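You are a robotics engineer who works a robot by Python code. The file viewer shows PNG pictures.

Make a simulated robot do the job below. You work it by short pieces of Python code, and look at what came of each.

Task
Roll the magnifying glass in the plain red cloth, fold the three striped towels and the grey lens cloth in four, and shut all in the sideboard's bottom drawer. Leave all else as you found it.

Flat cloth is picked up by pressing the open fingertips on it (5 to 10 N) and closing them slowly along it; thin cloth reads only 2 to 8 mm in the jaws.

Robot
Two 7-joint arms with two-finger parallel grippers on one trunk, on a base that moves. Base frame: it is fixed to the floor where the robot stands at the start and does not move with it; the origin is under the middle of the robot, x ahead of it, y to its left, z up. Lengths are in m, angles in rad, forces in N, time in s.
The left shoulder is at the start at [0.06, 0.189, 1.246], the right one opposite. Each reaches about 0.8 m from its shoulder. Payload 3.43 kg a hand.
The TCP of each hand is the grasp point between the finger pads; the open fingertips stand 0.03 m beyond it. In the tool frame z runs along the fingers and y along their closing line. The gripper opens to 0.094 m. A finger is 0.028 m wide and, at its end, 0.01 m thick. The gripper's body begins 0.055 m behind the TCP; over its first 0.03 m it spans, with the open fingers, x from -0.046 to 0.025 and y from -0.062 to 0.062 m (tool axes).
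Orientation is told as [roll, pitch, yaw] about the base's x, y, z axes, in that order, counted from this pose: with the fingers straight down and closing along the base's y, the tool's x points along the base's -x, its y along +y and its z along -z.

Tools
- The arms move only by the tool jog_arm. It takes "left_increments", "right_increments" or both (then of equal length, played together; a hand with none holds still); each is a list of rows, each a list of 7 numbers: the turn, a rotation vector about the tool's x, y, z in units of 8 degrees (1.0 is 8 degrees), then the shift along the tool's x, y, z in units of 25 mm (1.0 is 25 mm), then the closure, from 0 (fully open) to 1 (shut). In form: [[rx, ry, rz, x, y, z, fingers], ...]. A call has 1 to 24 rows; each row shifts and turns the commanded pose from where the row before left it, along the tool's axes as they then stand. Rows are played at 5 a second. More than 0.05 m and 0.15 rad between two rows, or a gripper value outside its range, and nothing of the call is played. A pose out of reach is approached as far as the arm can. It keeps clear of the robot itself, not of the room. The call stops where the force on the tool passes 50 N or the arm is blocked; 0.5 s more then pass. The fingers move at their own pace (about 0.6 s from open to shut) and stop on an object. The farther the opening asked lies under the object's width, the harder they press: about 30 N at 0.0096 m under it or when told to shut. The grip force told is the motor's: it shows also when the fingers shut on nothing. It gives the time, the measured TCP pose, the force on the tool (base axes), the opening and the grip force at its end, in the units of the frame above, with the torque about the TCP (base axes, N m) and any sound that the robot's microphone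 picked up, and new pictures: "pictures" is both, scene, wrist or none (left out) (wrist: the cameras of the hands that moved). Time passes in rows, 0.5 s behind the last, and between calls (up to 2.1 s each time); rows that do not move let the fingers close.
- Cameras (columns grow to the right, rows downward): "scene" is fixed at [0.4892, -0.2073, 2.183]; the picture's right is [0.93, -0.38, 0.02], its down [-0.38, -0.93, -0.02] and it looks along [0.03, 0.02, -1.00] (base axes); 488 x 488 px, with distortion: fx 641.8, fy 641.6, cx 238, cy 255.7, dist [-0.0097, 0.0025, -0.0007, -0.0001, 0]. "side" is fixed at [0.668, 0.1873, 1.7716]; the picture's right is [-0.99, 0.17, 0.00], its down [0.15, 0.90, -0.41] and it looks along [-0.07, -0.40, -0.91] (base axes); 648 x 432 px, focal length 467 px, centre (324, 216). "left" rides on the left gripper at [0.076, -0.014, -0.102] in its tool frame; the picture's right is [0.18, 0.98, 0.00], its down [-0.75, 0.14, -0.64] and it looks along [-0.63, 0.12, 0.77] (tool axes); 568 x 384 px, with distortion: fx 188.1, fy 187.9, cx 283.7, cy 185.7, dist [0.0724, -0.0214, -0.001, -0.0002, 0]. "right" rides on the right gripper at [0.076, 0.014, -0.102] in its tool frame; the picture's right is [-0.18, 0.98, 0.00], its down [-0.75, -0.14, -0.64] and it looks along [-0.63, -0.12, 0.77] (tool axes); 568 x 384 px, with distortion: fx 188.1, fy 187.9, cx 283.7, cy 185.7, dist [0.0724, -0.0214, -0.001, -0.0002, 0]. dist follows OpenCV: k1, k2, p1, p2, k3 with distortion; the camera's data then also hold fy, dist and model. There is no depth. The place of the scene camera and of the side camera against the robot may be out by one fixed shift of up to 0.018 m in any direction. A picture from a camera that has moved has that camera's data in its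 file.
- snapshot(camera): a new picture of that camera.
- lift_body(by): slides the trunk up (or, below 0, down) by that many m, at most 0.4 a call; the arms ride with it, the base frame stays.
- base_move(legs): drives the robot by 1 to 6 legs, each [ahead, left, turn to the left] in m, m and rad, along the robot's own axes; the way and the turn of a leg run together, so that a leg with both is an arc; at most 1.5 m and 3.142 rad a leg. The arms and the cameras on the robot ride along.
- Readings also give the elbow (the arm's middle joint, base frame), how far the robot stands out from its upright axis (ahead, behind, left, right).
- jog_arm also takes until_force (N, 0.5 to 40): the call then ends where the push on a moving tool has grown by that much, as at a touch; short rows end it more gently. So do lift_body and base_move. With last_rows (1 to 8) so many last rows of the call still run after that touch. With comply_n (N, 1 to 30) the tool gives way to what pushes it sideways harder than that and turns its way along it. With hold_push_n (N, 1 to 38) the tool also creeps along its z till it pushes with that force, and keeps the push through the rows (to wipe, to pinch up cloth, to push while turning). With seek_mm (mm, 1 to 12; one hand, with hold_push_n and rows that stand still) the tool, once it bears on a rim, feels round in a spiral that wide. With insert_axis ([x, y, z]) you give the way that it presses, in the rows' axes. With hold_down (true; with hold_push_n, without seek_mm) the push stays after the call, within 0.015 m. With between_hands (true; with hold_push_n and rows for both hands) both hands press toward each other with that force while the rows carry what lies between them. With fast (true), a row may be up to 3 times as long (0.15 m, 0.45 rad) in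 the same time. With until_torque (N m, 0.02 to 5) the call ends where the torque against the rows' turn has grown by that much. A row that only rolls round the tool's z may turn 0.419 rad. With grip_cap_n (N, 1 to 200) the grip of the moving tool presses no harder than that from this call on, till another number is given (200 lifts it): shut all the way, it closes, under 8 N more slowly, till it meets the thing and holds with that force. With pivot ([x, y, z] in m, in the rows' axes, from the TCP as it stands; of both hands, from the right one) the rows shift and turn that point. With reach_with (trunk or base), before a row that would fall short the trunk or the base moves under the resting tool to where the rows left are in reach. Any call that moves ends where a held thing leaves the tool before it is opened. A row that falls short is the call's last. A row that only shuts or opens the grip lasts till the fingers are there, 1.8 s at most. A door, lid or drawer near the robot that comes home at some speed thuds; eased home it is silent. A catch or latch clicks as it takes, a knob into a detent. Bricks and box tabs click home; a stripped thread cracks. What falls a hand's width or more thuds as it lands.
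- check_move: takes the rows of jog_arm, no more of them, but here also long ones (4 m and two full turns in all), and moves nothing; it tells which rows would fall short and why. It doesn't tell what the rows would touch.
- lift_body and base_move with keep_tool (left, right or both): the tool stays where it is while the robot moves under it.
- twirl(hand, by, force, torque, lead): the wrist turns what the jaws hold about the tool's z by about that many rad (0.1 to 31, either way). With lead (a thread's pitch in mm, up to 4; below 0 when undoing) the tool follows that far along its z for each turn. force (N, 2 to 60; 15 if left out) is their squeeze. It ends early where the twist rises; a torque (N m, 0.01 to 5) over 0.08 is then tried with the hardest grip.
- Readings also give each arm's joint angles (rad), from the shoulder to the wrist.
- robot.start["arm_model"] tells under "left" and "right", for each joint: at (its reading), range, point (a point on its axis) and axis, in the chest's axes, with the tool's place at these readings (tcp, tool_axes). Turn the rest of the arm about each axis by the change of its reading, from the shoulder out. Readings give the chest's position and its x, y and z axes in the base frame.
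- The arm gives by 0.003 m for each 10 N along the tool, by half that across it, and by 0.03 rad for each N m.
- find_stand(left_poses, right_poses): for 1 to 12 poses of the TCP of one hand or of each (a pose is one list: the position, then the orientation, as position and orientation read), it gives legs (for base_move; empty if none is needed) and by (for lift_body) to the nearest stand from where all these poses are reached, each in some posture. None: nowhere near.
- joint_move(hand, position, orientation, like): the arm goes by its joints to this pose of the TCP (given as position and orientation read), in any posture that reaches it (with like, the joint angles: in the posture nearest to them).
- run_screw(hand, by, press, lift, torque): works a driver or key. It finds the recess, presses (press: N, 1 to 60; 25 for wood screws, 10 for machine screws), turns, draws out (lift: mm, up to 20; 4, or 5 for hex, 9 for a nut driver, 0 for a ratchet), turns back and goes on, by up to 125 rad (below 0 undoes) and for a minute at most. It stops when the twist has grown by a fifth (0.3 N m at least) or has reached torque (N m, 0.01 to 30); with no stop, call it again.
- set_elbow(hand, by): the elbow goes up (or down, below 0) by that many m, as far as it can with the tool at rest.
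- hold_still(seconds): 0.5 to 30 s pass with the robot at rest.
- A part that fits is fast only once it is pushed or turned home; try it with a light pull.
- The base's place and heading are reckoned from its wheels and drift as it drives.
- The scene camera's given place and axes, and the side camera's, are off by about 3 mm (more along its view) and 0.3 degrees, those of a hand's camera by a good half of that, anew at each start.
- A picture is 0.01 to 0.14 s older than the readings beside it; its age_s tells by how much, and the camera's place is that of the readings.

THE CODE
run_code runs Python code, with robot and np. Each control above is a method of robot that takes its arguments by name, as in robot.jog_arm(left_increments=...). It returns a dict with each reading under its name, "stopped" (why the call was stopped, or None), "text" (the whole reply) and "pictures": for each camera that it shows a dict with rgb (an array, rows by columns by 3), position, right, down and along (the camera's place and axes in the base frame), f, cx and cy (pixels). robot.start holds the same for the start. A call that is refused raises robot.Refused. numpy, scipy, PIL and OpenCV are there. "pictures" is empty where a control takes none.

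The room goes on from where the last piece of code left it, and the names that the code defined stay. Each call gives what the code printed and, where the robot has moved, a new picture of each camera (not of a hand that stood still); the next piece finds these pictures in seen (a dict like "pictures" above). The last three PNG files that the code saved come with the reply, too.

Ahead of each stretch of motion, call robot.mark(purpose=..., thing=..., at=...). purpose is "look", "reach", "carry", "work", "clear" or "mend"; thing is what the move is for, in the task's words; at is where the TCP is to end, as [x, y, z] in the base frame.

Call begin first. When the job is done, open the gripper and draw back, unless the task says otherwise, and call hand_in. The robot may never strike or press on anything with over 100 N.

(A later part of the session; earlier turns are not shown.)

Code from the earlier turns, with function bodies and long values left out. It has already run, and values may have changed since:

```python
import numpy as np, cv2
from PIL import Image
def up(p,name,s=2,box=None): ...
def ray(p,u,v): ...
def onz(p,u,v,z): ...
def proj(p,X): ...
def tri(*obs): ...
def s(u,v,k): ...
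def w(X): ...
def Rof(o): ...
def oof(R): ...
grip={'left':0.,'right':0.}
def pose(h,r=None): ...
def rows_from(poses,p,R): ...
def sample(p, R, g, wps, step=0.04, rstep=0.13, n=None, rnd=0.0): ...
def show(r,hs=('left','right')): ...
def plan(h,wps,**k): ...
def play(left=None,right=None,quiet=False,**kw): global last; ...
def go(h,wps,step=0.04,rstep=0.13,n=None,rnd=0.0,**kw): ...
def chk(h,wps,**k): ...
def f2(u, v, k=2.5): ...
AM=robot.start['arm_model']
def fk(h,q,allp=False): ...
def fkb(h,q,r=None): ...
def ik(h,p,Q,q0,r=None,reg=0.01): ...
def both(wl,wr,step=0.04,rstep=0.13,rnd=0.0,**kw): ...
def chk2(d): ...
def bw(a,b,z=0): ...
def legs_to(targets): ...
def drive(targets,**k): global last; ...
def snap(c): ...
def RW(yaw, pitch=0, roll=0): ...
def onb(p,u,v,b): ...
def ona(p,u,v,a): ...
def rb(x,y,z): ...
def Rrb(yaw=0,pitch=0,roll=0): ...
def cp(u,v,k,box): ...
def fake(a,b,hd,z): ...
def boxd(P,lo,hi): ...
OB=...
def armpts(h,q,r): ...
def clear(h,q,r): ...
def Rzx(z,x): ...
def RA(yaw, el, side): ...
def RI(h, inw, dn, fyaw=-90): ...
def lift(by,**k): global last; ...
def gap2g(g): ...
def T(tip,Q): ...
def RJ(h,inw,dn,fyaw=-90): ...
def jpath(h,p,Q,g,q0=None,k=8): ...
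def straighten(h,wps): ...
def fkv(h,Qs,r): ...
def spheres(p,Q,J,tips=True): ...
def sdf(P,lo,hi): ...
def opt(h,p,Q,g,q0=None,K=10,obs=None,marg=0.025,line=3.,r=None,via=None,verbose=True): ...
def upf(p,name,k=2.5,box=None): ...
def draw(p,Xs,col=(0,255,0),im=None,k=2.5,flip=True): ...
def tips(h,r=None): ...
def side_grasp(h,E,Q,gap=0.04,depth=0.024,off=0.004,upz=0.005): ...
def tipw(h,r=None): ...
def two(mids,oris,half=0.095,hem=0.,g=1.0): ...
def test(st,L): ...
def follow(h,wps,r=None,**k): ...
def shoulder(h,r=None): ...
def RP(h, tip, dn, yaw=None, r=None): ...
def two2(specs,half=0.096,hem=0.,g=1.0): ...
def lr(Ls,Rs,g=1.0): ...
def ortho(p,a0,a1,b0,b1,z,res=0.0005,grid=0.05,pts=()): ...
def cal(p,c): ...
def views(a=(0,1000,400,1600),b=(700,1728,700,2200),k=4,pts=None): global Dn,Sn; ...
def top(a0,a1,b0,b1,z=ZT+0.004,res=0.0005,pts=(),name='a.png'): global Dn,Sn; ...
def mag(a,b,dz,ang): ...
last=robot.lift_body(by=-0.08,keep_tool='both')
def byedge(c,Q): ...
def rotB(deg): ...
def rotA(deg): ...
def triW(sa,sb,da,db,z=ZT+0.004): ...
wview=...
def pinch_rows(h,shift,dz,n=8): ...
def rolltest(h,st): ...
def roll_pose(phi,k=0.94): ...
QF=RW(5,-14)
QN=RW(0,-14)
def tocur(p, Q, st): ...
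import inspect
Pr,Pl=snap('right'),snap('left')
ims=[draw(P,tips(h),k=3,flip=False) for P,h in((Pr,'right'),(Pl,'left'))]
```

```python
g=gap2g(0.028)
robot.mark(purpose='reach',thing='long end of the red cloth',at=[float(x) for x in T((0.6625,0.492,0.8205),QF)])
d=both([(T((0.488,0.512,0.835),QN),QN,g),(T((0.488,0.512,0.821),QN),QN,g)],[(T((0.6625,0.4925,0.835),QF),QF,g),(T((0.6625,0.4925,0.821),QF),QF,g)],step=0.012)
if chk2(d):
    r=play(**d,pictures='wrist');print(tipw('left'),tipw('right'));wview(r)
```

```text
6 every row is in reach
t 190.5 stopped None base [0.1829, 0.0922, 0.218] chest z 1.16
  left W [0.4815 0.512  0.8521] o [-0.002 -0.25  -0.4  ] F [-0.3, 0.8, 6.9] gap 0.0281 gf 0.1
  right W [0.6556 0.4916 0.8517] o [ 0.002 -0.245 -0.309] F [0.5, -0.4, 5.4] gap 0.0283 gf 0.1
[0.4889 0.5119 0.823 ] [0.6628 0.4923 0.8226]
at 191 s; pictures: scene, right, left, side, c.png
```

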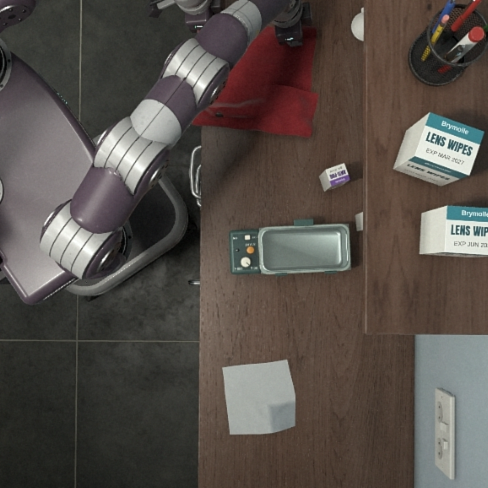

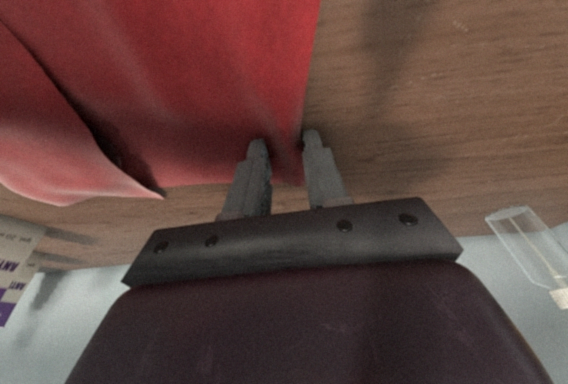

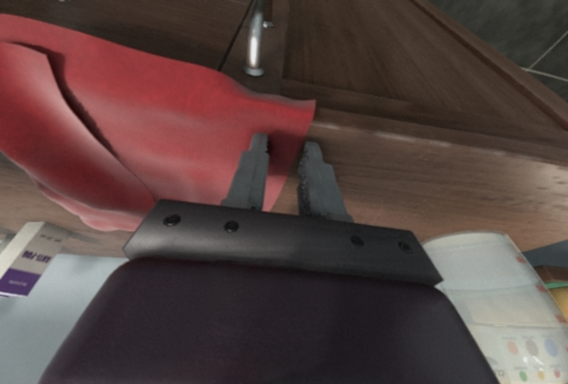

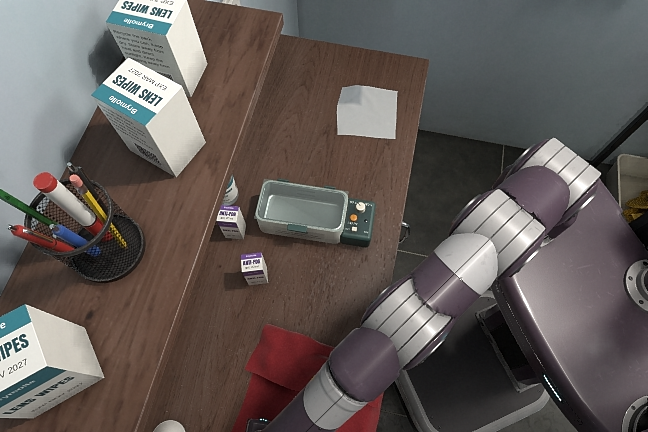

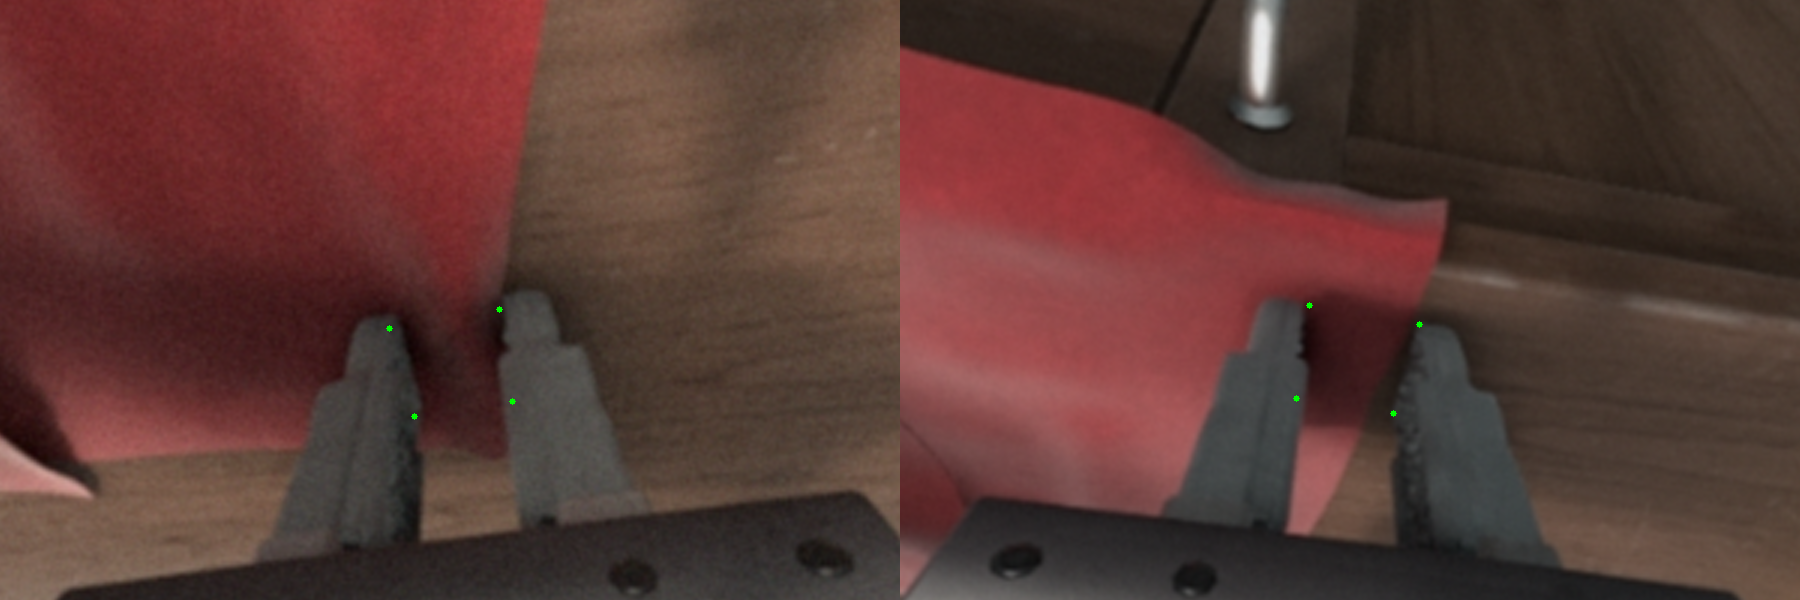

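```python
robot.mark(purpose='reach',thing='long end of the red cloth',at=[float(x) for x in pose('right')[0]+bw(0,-0.009)])
r=play(left=pinch_rows('left',bw(0,-0.009),0.001),right=pinch_rows('right',bw(0,-0.009),0.001),pictures='wrist');print(tipw('left'),tipw('right'));wview(r)
```

```text
t 192.7 stopped None base [0.1829, 0.0922, 0.218] chest z 1.16
  left W [0.4813 0.5045 0.8519] o [ 0.005 -0.244 -0.401] F [0.8, 3.1, 10.8] gap 0.0019 gf 17.0
  right W [0.6553 0.4841 0.8518] o [ 0.005 -0.246 -0.309] F [0.1, 1.1, 5.6] gap 0.0022 gf 19.4
[0.4886 0.5047 0.8228] [0.6626 0.4849 0.8227]
at 193 s; pictures: scene, right, left, side, c.png
```

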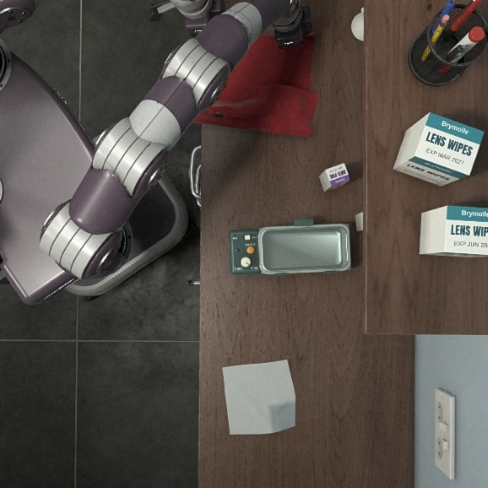

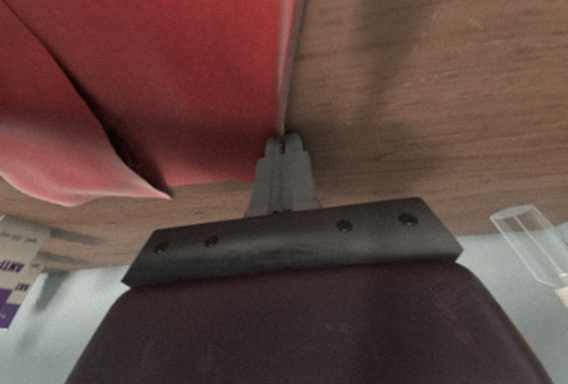

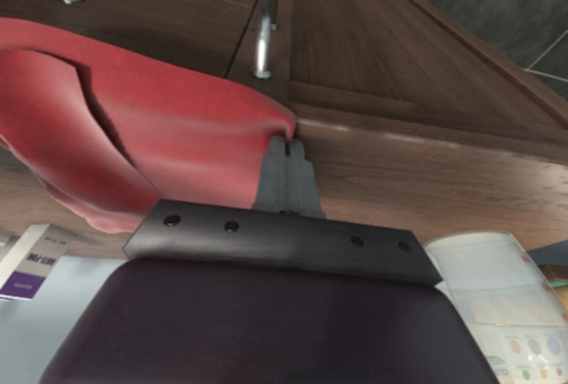

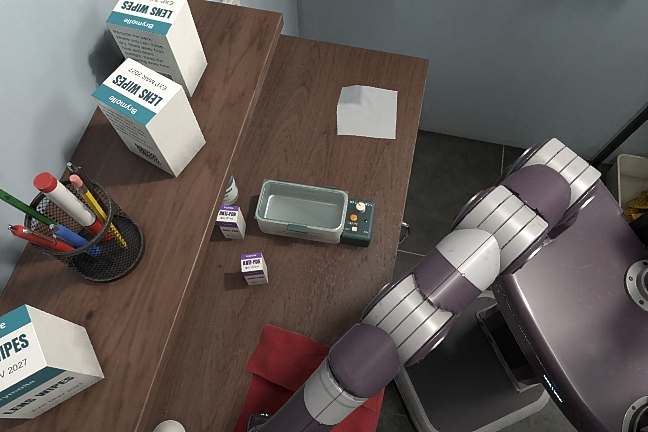

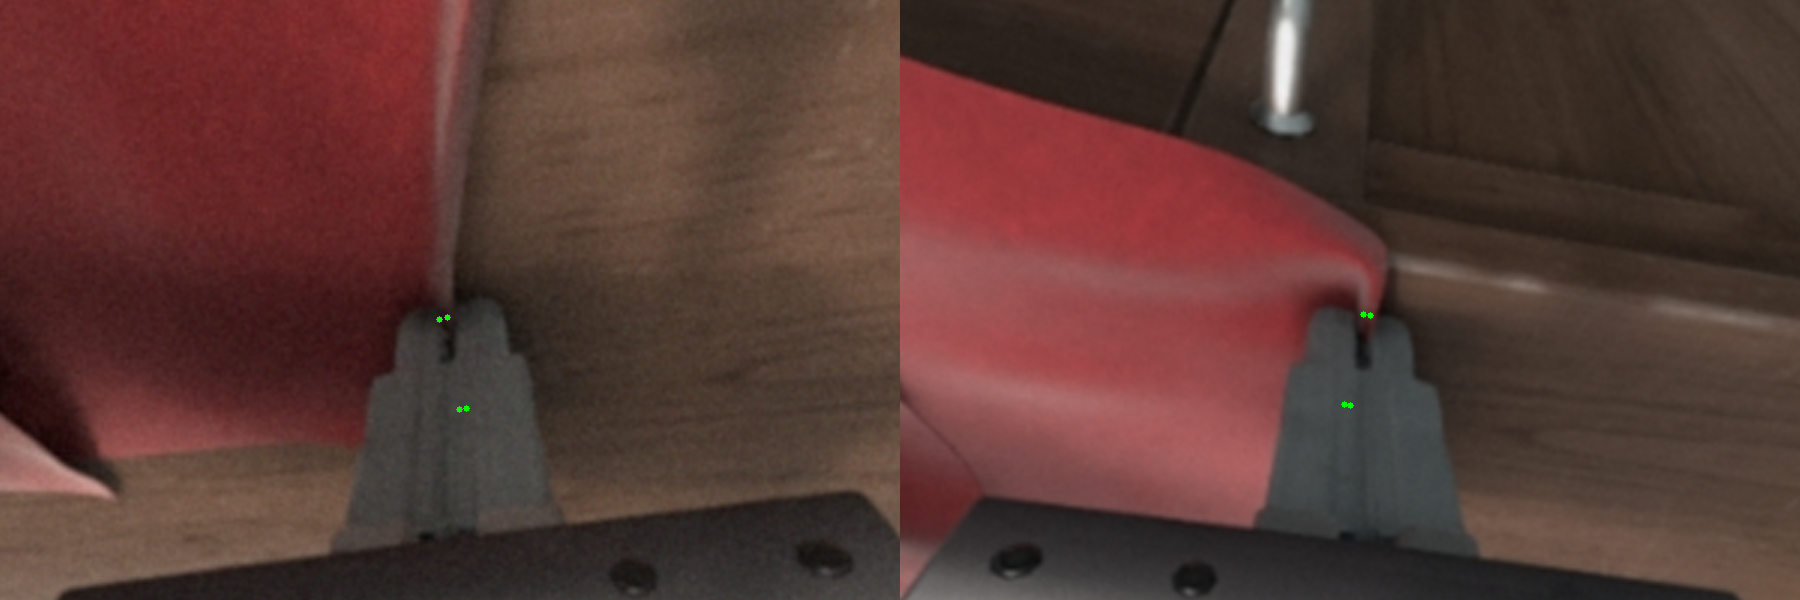

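```python
def arcw(tipsL,leans,Q,g=1.0): return [(T(t,rotA(l)@Q),rotA(l)@Q,g) for t,l in zip(tipsL,leans)]
le=[5,12,19,25,28]
wl=arcw([(0.488,0.478,0.868),(0.488,0.415,0.915),(0.488,0.35,0.918),(0.487,0.295,0.89),(0.486,0.268,0.853)],le,QN)
wr=arcw([(0.6625,0.462,0.863),(0.6625,0.412,0.903),(0.6625,0.362,0.906),(0.662,0.322,0.884),(0.661,0.302,0.856)],le,QF)
d=both(wl,wr,step=0.022,rnd=0.015)
chk2(d);follow('left',wl,step=0.022);follow('right',wr,step=0.022)
print(last['left_joint angles'],last['right_joint angles'])
```

```text
15 every row is in reach
left end [-1.09  0.58  0.86  1.23 -0.93  0.7   1.21] max step 0.72 {}
right end [ 0.16  0.11  1.64  0.79  1.17  0.36 -0.64] max step 0.29 {'box': 0.033}
[-0.199, 0.894, 0.204, 1.754, 0.984, 0.112, -1.389] [-0.337, 1.211, 0.274, 0.764, -0.271, 0.742, 1.049]
at 193 s; pictures: scene, side
```

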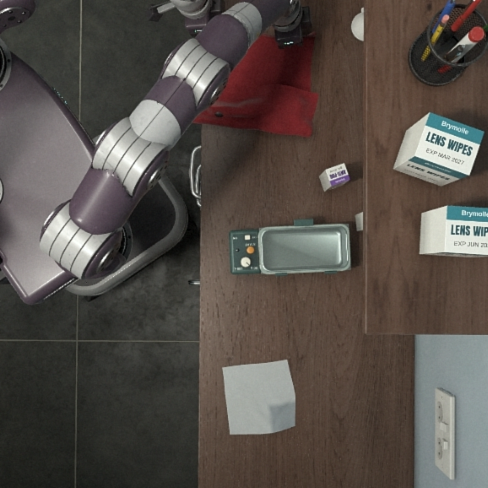

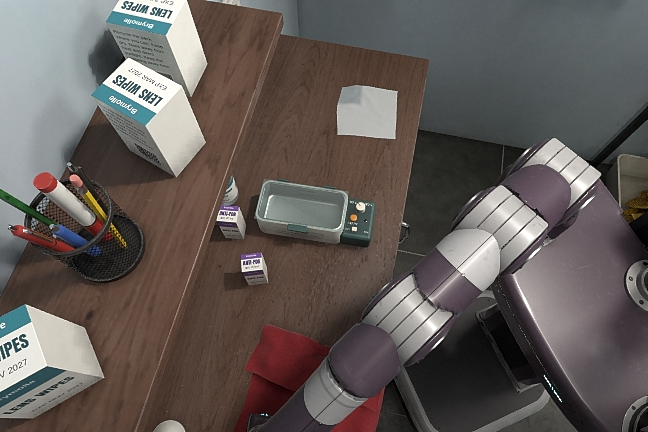

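```python
def qpath(h,wps,r=None,**k):
    r=r or last;q=np.array(r[h+'_joint angles']);p,R=pose(h,r);qs=[q]
    for p_,Q_,g_ in sample(p,R,grip[h],wps,**k):
        q,e1_,e2_=ik(h,p_,Q_,q,r);qs.append(q)
    return np.array(qs)
TN=[(0.488,0.478,0.868),(0.488,0.415,0.915),(0.488,0.35,0.918),(0.487,0.295,0.89),(0.486,0.268,0.853)]
for pe in (-30,-22,-14,-6,0):
    ps=[-14+(pe+14)*f for f in(0.5,0.9,1,1,1)]
    wl_=[(T(t,rotA(l)@RW(0,p_)),rotA(l)@RW(0,p_),1.0) for t,l,p_ in zip(TN,le,ps)]
    qs=qpath('left',wl_,step=0.008,rnd=0.015)
    print(pe,'tv',np.abs(np.diff(qs,axis=0)).sum(0).round(2),'end',qs[-1].round(2),'min|q6|',np.abs(qs[:,5]).min().round(2))
    d_=both(wl_,wr,step=0.022,rnd=0.015);chk2(d_)
print(AM['left']['range'])
```

```text
-30 tv [0.94 1.41 1.2  0.65 0.68 0.76 0.42] end [-1.14  0.38  1.19  1.22  1.66 -0.65 -1.38] min|q6| 0.01
15 every row is in reach
-22 tv [0.92 0.88 0.59 0.5  0.74 0.72 0.2 ] end [-1.12  0.79  0.4   1.71  1.72 -0.61 -1.39] min|q6| 0.0
15 every row is in reach
-14 tv [0.89 0.98 1.27 1.02 1.95 0.72 2.65] end [-1.09  0.64  0.73  1.34 -0.97  0.68  1.26] min|q6| 0.04
15 every row is in reach
-6 tv [0.86 0.56 0.36 0.52 1.78 0.63 2.5 ] end [-1.06  1.07 -0.07  1.72 -0.8   0.71  1.12] min|q6| 0.09
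15 every row is in reach
0 tv [0.84 0.52 0.34 0.47 1.61 0.72 2.33] end [-1.04  1.13 -0.11  1.63 -0.63  0.82  0.94] min|q6| 0.1
15 every row is in reach
[[-2.25147, 2.25147], [-0.31416, 2.70526], [-0.45379, 1.65806], [0.03491, 2.56563], [-2.86234, 2.86234], [-2.00713, 0.95993], [-3.00197, 3.00197]]
at 193 s; pictures: scene, side
```

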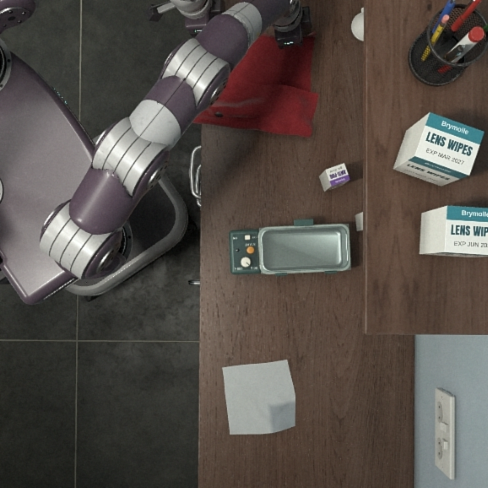

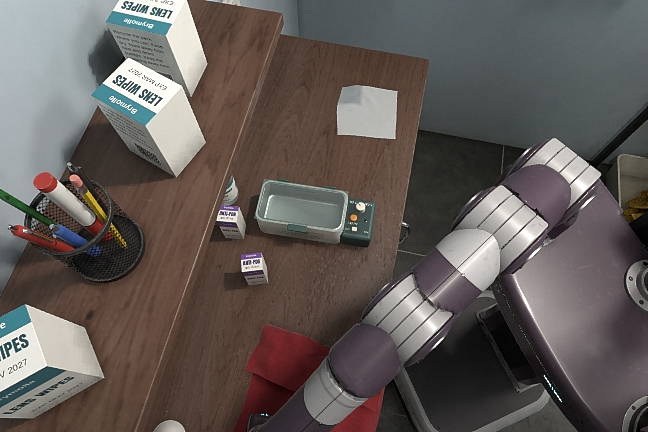

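```python
ps=[-18,-21.2,-22,-22,-22]
wl=[(T(t,rotA(l)@RW(0,p_)),rotA(l)@RW(0,p_),1.0) for t,l,p_ in zip(TN,le,ps)]
robot.mark(purpose='work',thing='roll the magnifying glass in the red cloth',at=[float(x) for x in wr[-1][0]])
d=both(wl[:4],wr[:4],step=0.02,rnd=0.015)
if chk2(d):
    r=play(**d,pictures='wrist');print(tipw('left'),tipw('right'),r['left_joint angles']);wview(r);views()
```

```text
14 every row is in reach
t 196.6 stopped None base [0.1829, 0.0922, 0.218] chest z 1.1566
  left W [0.477 0.281 0.913] o [ 0.461 -0.346 -0.564] F [-0.3, 0.9, 1.6] gap 0.0022 gf 17.3
  right W [0.6545 0.3071 0.9083] o [ 0.447 -0.255 -0.428] F [-0.4, -0.5, 0.8] gap 0.0022 gf 19.4
[0.4882 0.2927 0.8877] [0.6618 0.3199 0.8821] [-1.028, 0.592, 0.475, 1.78, 1.703, -0.536, -1.456]
at 199 s; pictures: scene, right, left, side, c.png, a.png, b.png
```

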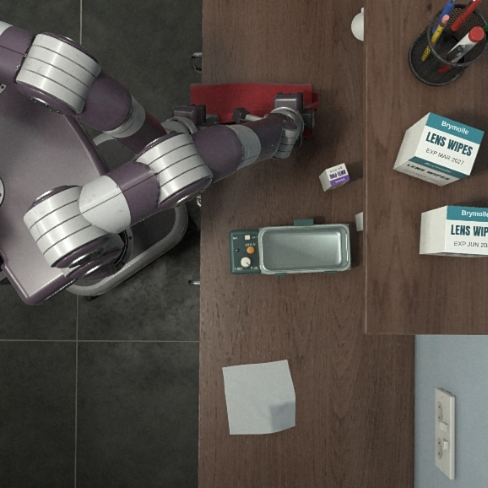

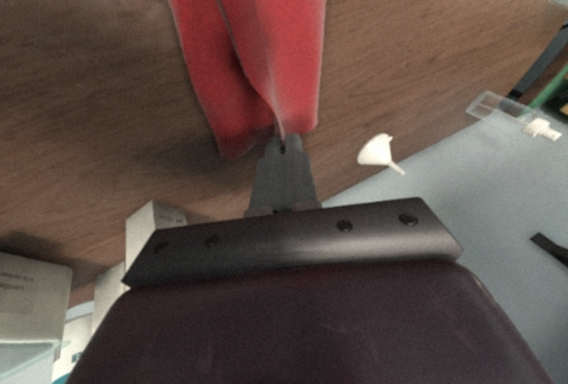

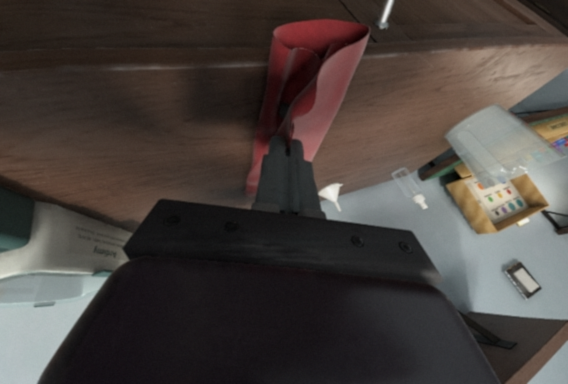

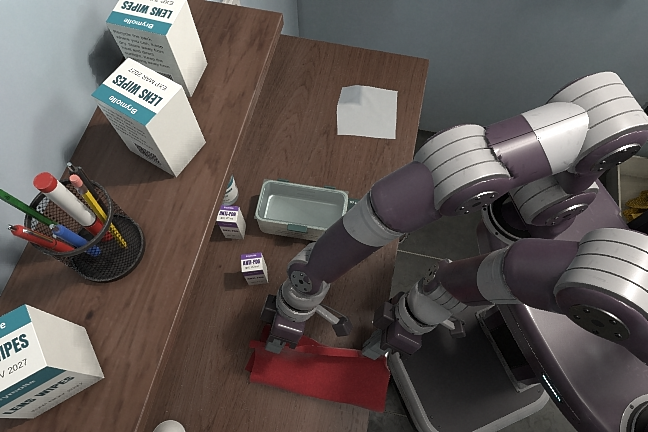

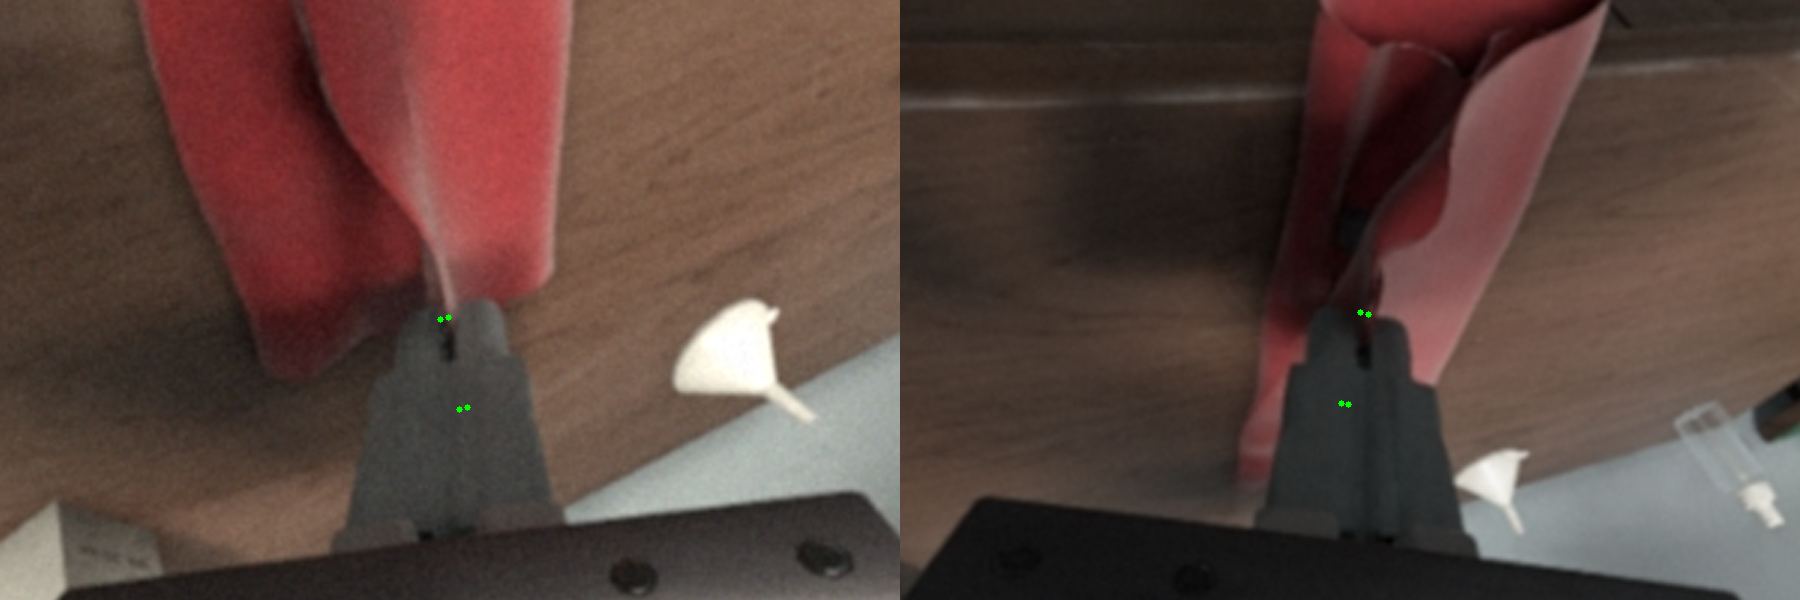

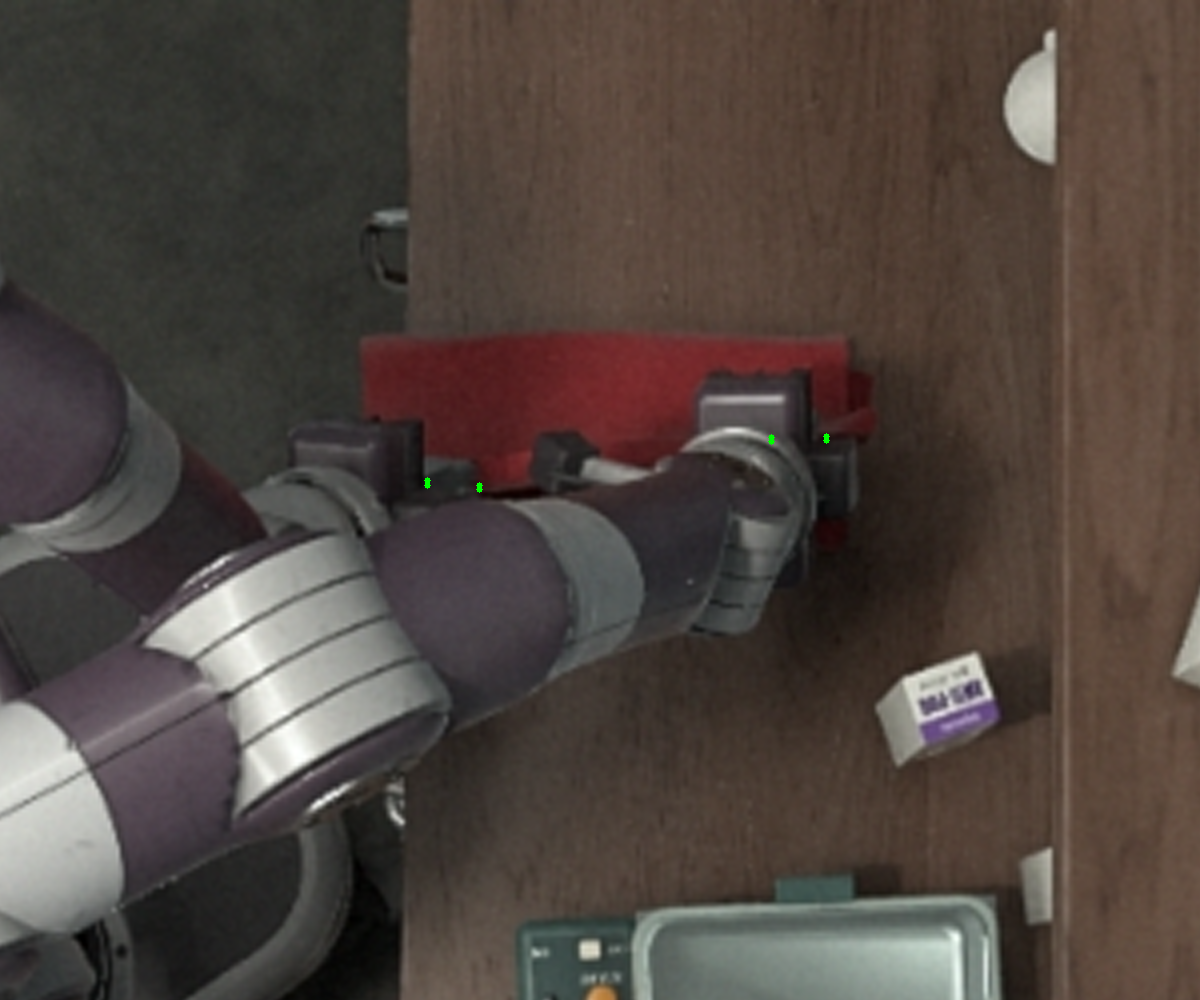

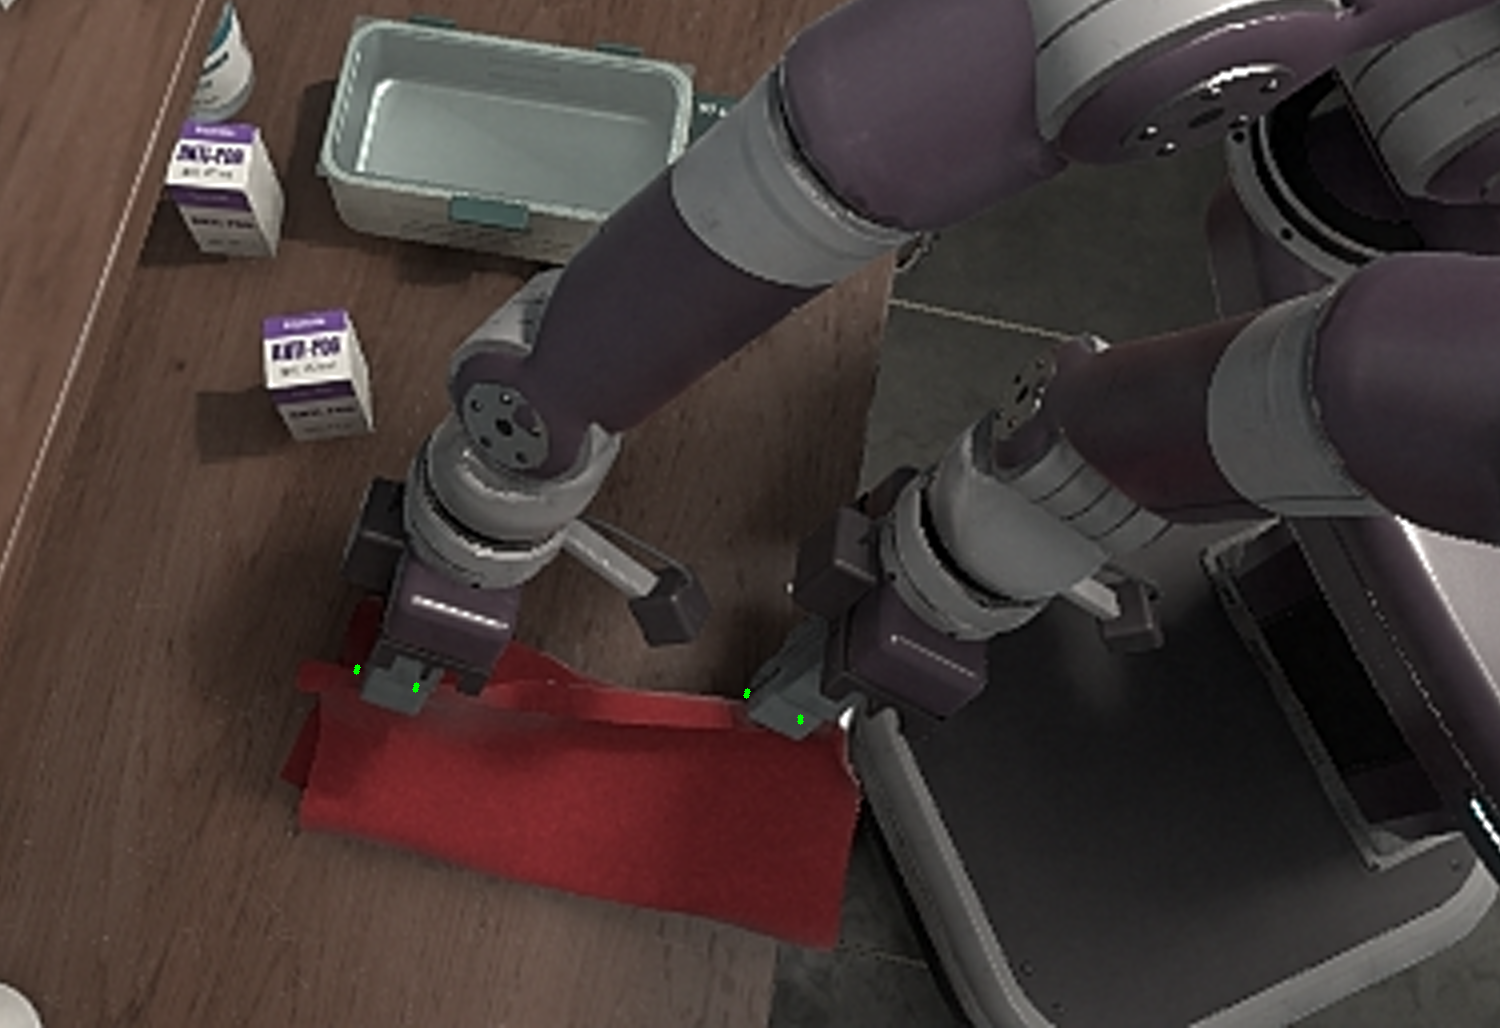

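```python
QL=rotA(28)@RW(0,-22);QR=rotA(28)@QF
d=both([(T((0.486,0.275,0.868),QL),QL,1.),(T((0.486,0.266,0.848),QL),QL,1.)],[(T((0.661,0.306,0.868),QR),QR,1.),(T((0.661,0.297,0.853),QR),QR,1.)],step=0.013)
if chk2(d):
    r=play(**d,pictures='wrist');print(tipw('left'),tipw('right'),r['left_joint angles']);wview(r);views()
```

```text
4 every row is in reach
t 204.0 stopped None base [0.1829, 0.0922, 0.218] chest z 1.1602
  left W [0.4744 0.2549 0.8727] o [ 0.519 -0.337 -0.581] F [0.0, 0.7, 1.4] gap 0.0022 gf 16.9
  right W [0.6538 0.2839 0.8777] o [ 0.501 -0.255 -0.438] F [-0.6, -0.7, 0.4] gap 0.0022 gf 19.5
[0.4856 0.2679 0.8481] [0.661  0.298  0.8522] [-1.117, 0.752, 0.487, 1.656, 1.721, -0.602, -1.386]
at 205 s; pictures: scene, right, left, side, c.png, a.png, b.png
```

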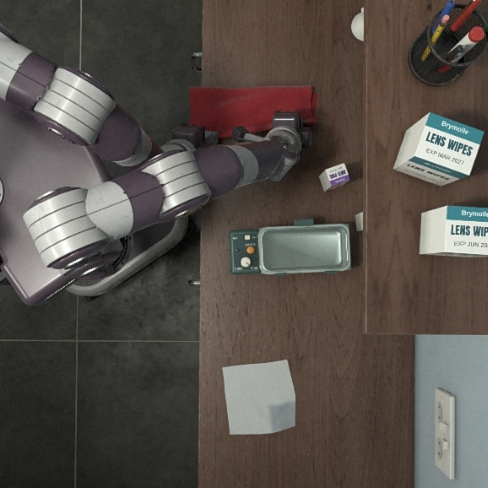

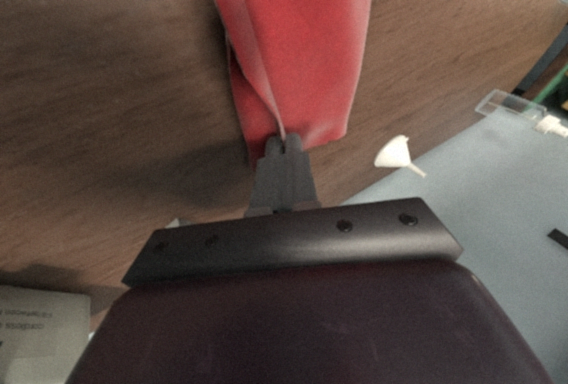

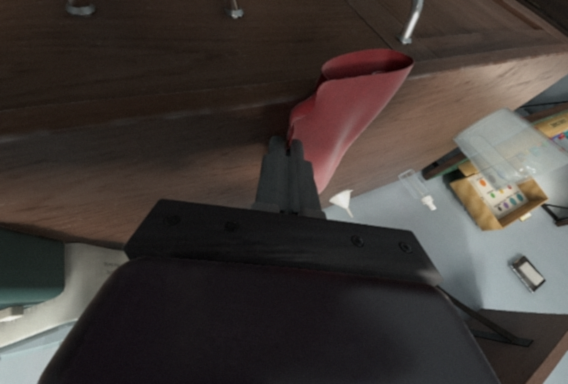

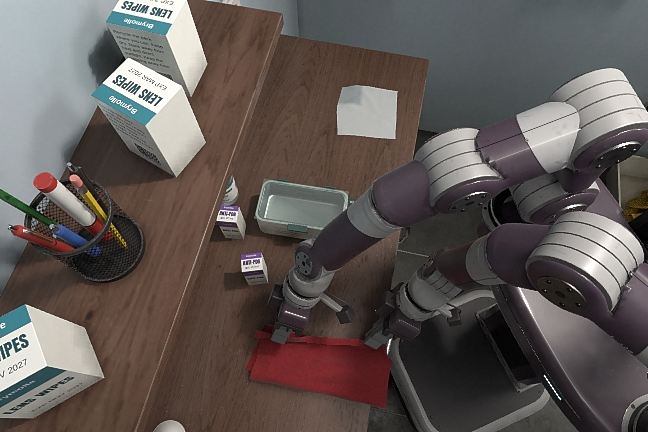

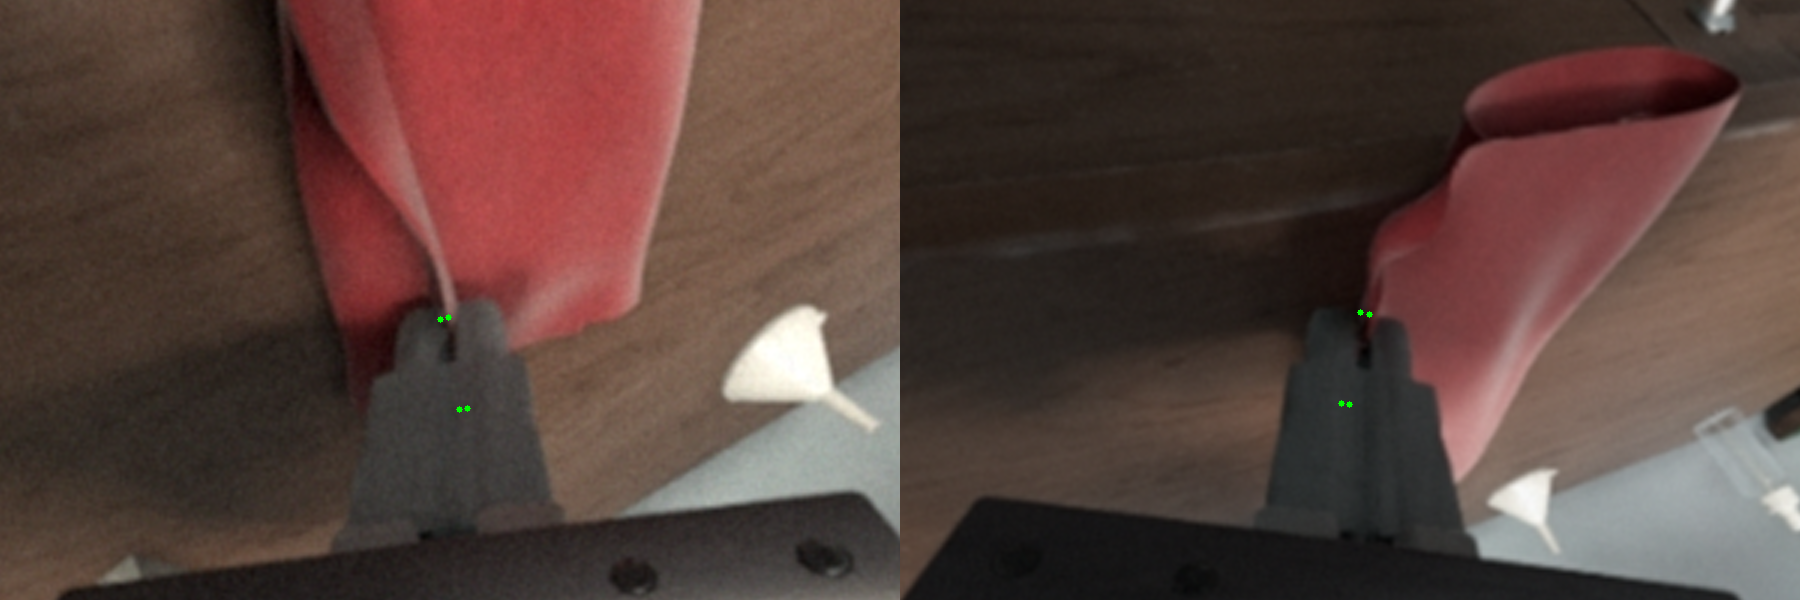

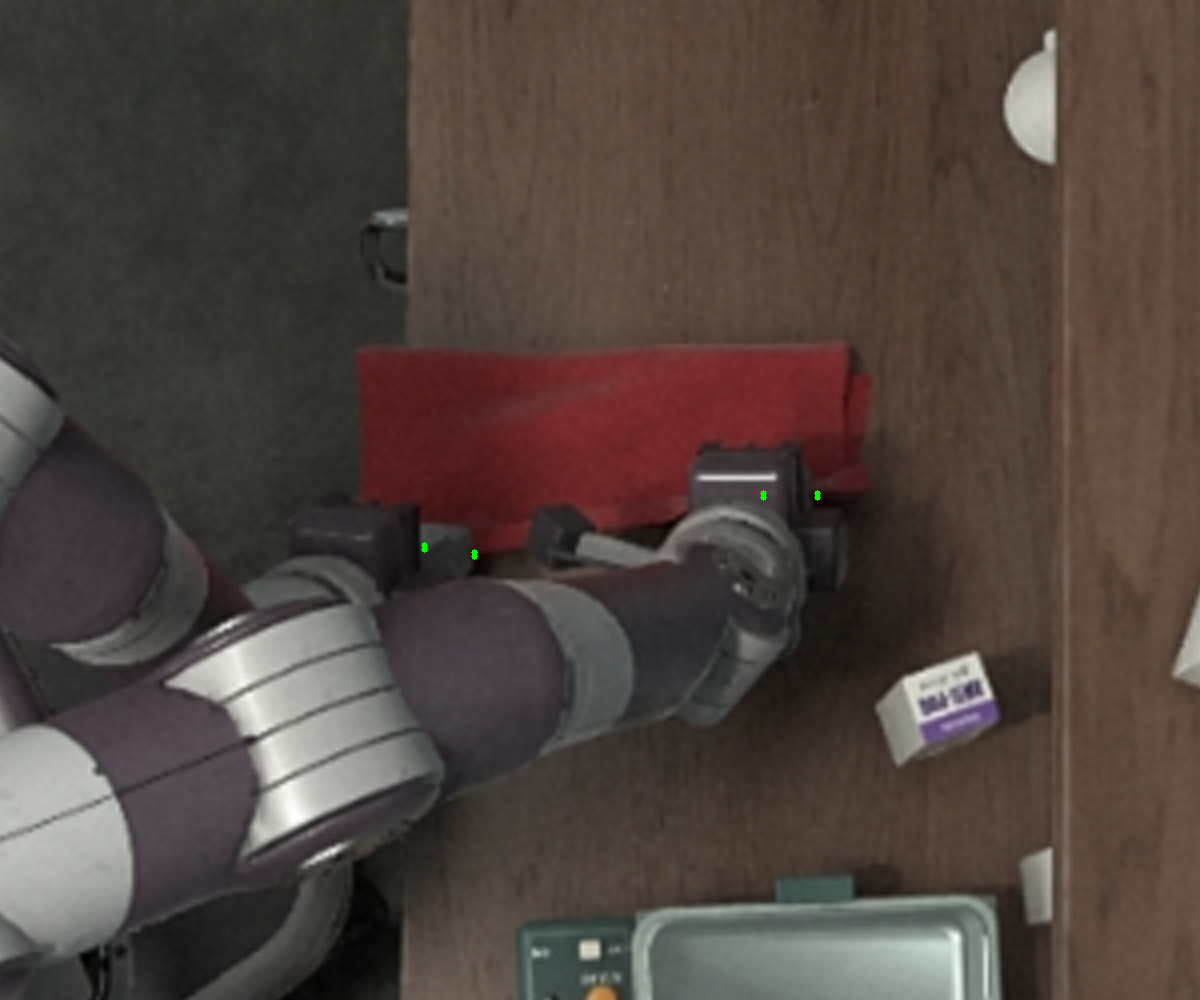

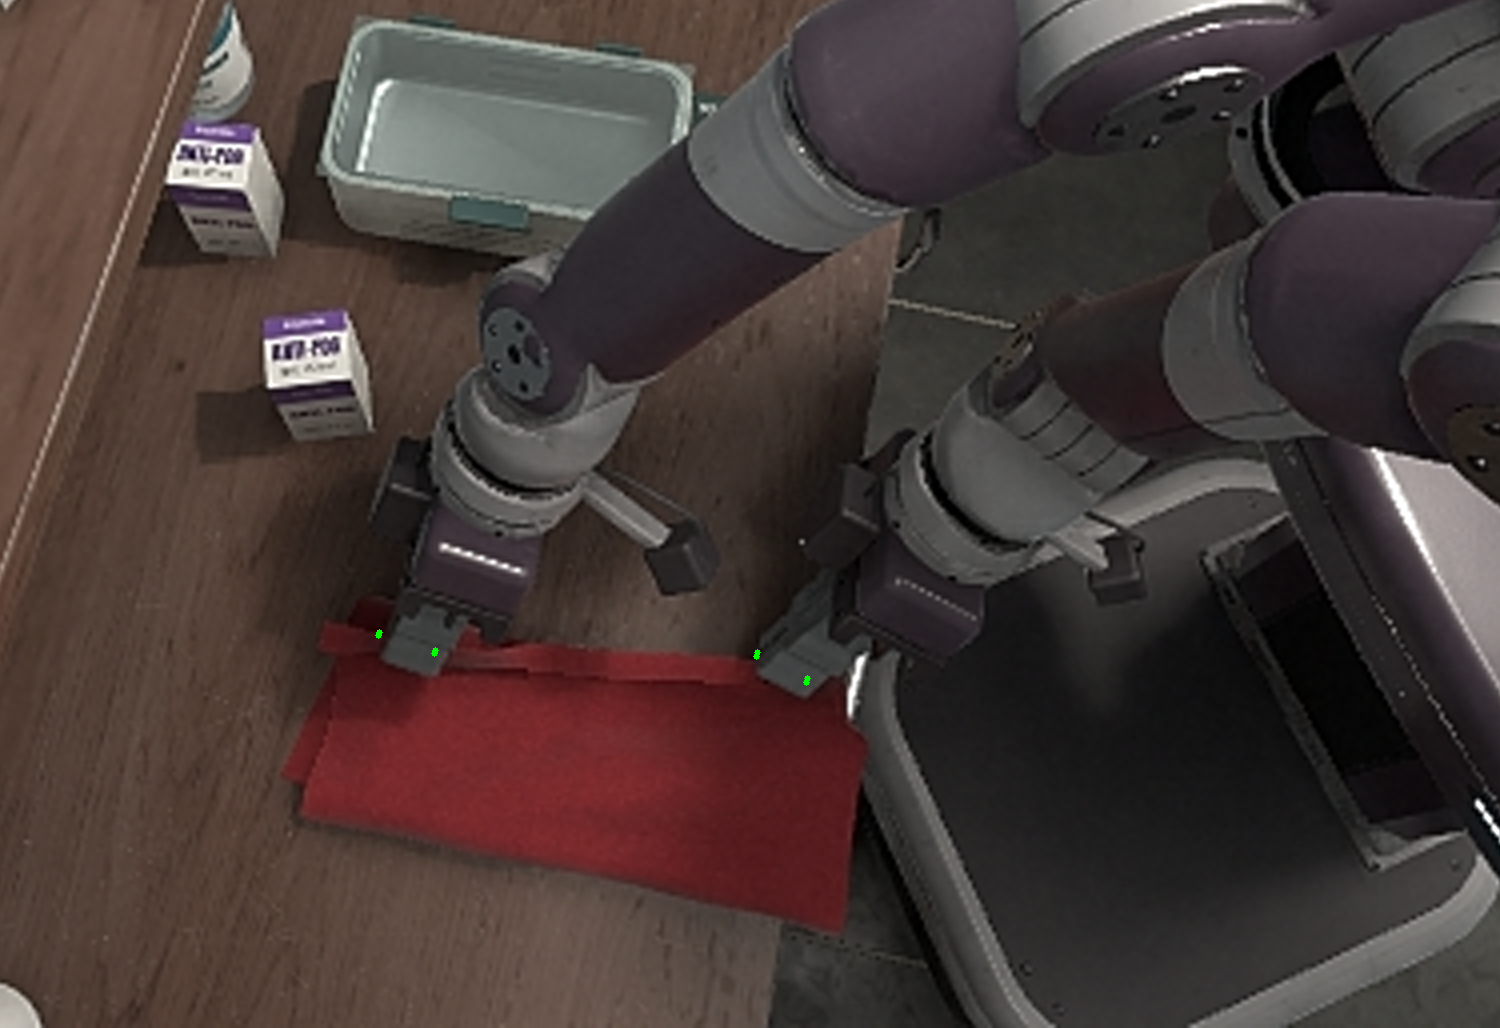

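```python
g=gap2g(0.016)
pl,Ql=pose('left');pr,Qr=pose('right')
QL2=rotA(12)@RW(0,-22);QR2=rotA(10)@QF
robot.mark(purpose='clear',thing='red cloth roll',at=[float(x) for x in T((0.64,0.245,0.92),QR2)])
L=[(pl,Ql,g)]+sample(pl,Ql,g,[(T((0.486,0.25,0.842),rotA(20)@RW(0,-22)),rotA(20)@RW(0,-22),g),(T((0.486,0.228,0.843),QL2),QL2,g),(T((0.478,0.222,0.91),QL2),QL2,g)],step=0.016,n=8,rnd=0.006)
R_=[(pr,Qr,g)]+sample(pr,Qr,g,[(T((0.661,0.279,0.849),rotA(19)@QF),rotA(19)@QF,g),(T((0.659,0.257,0.848),QR2),QR2,g),(T((0.645,0.25,0.915),QR2),QR2,g)],step=0.016,n=8,rnd=0.006)
d=dict(left=rows_from(L,pl,Ql),right=rows_from(R_,pr,Qr))
follow('right',R_)
if chk2(d):
    r=play(**d,pictures='wrist');print(tipw('left'),tipw('right'),r['left_joint angles']);wview(r);views()
```

```text
right end [ 0.1   0.46  0.41  1.91  0.66  0.07 -0.2 ] max step 0.41 {'box': 0.034}
9 every row is in reach
t 207.1 stopped None base [0.1829, 0.0922, 0.218] chest z 1.1602
  left W [0.467  0.2156 0.9369] o [ 0.23  -0.375 -0.485] F [-0.5, 1.0, 0.4] gap 0.0161 gf 0.0
  right W [0.6383 0.2437 0.9434] o [ 0.185 -0.255 -0.354] F [0.0, -0.1, 0.3] gap 0.0161 gf 0.1
[0.4783 0.2215 0.9097] [0.6455 0.2495 0.9149] [-1.107, 0.553, 0.367, 1.864, 1.831, -0.372, -1.447]
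at 207 s; pictures: scene, right, left, side, c.png, a.png, b.png
```

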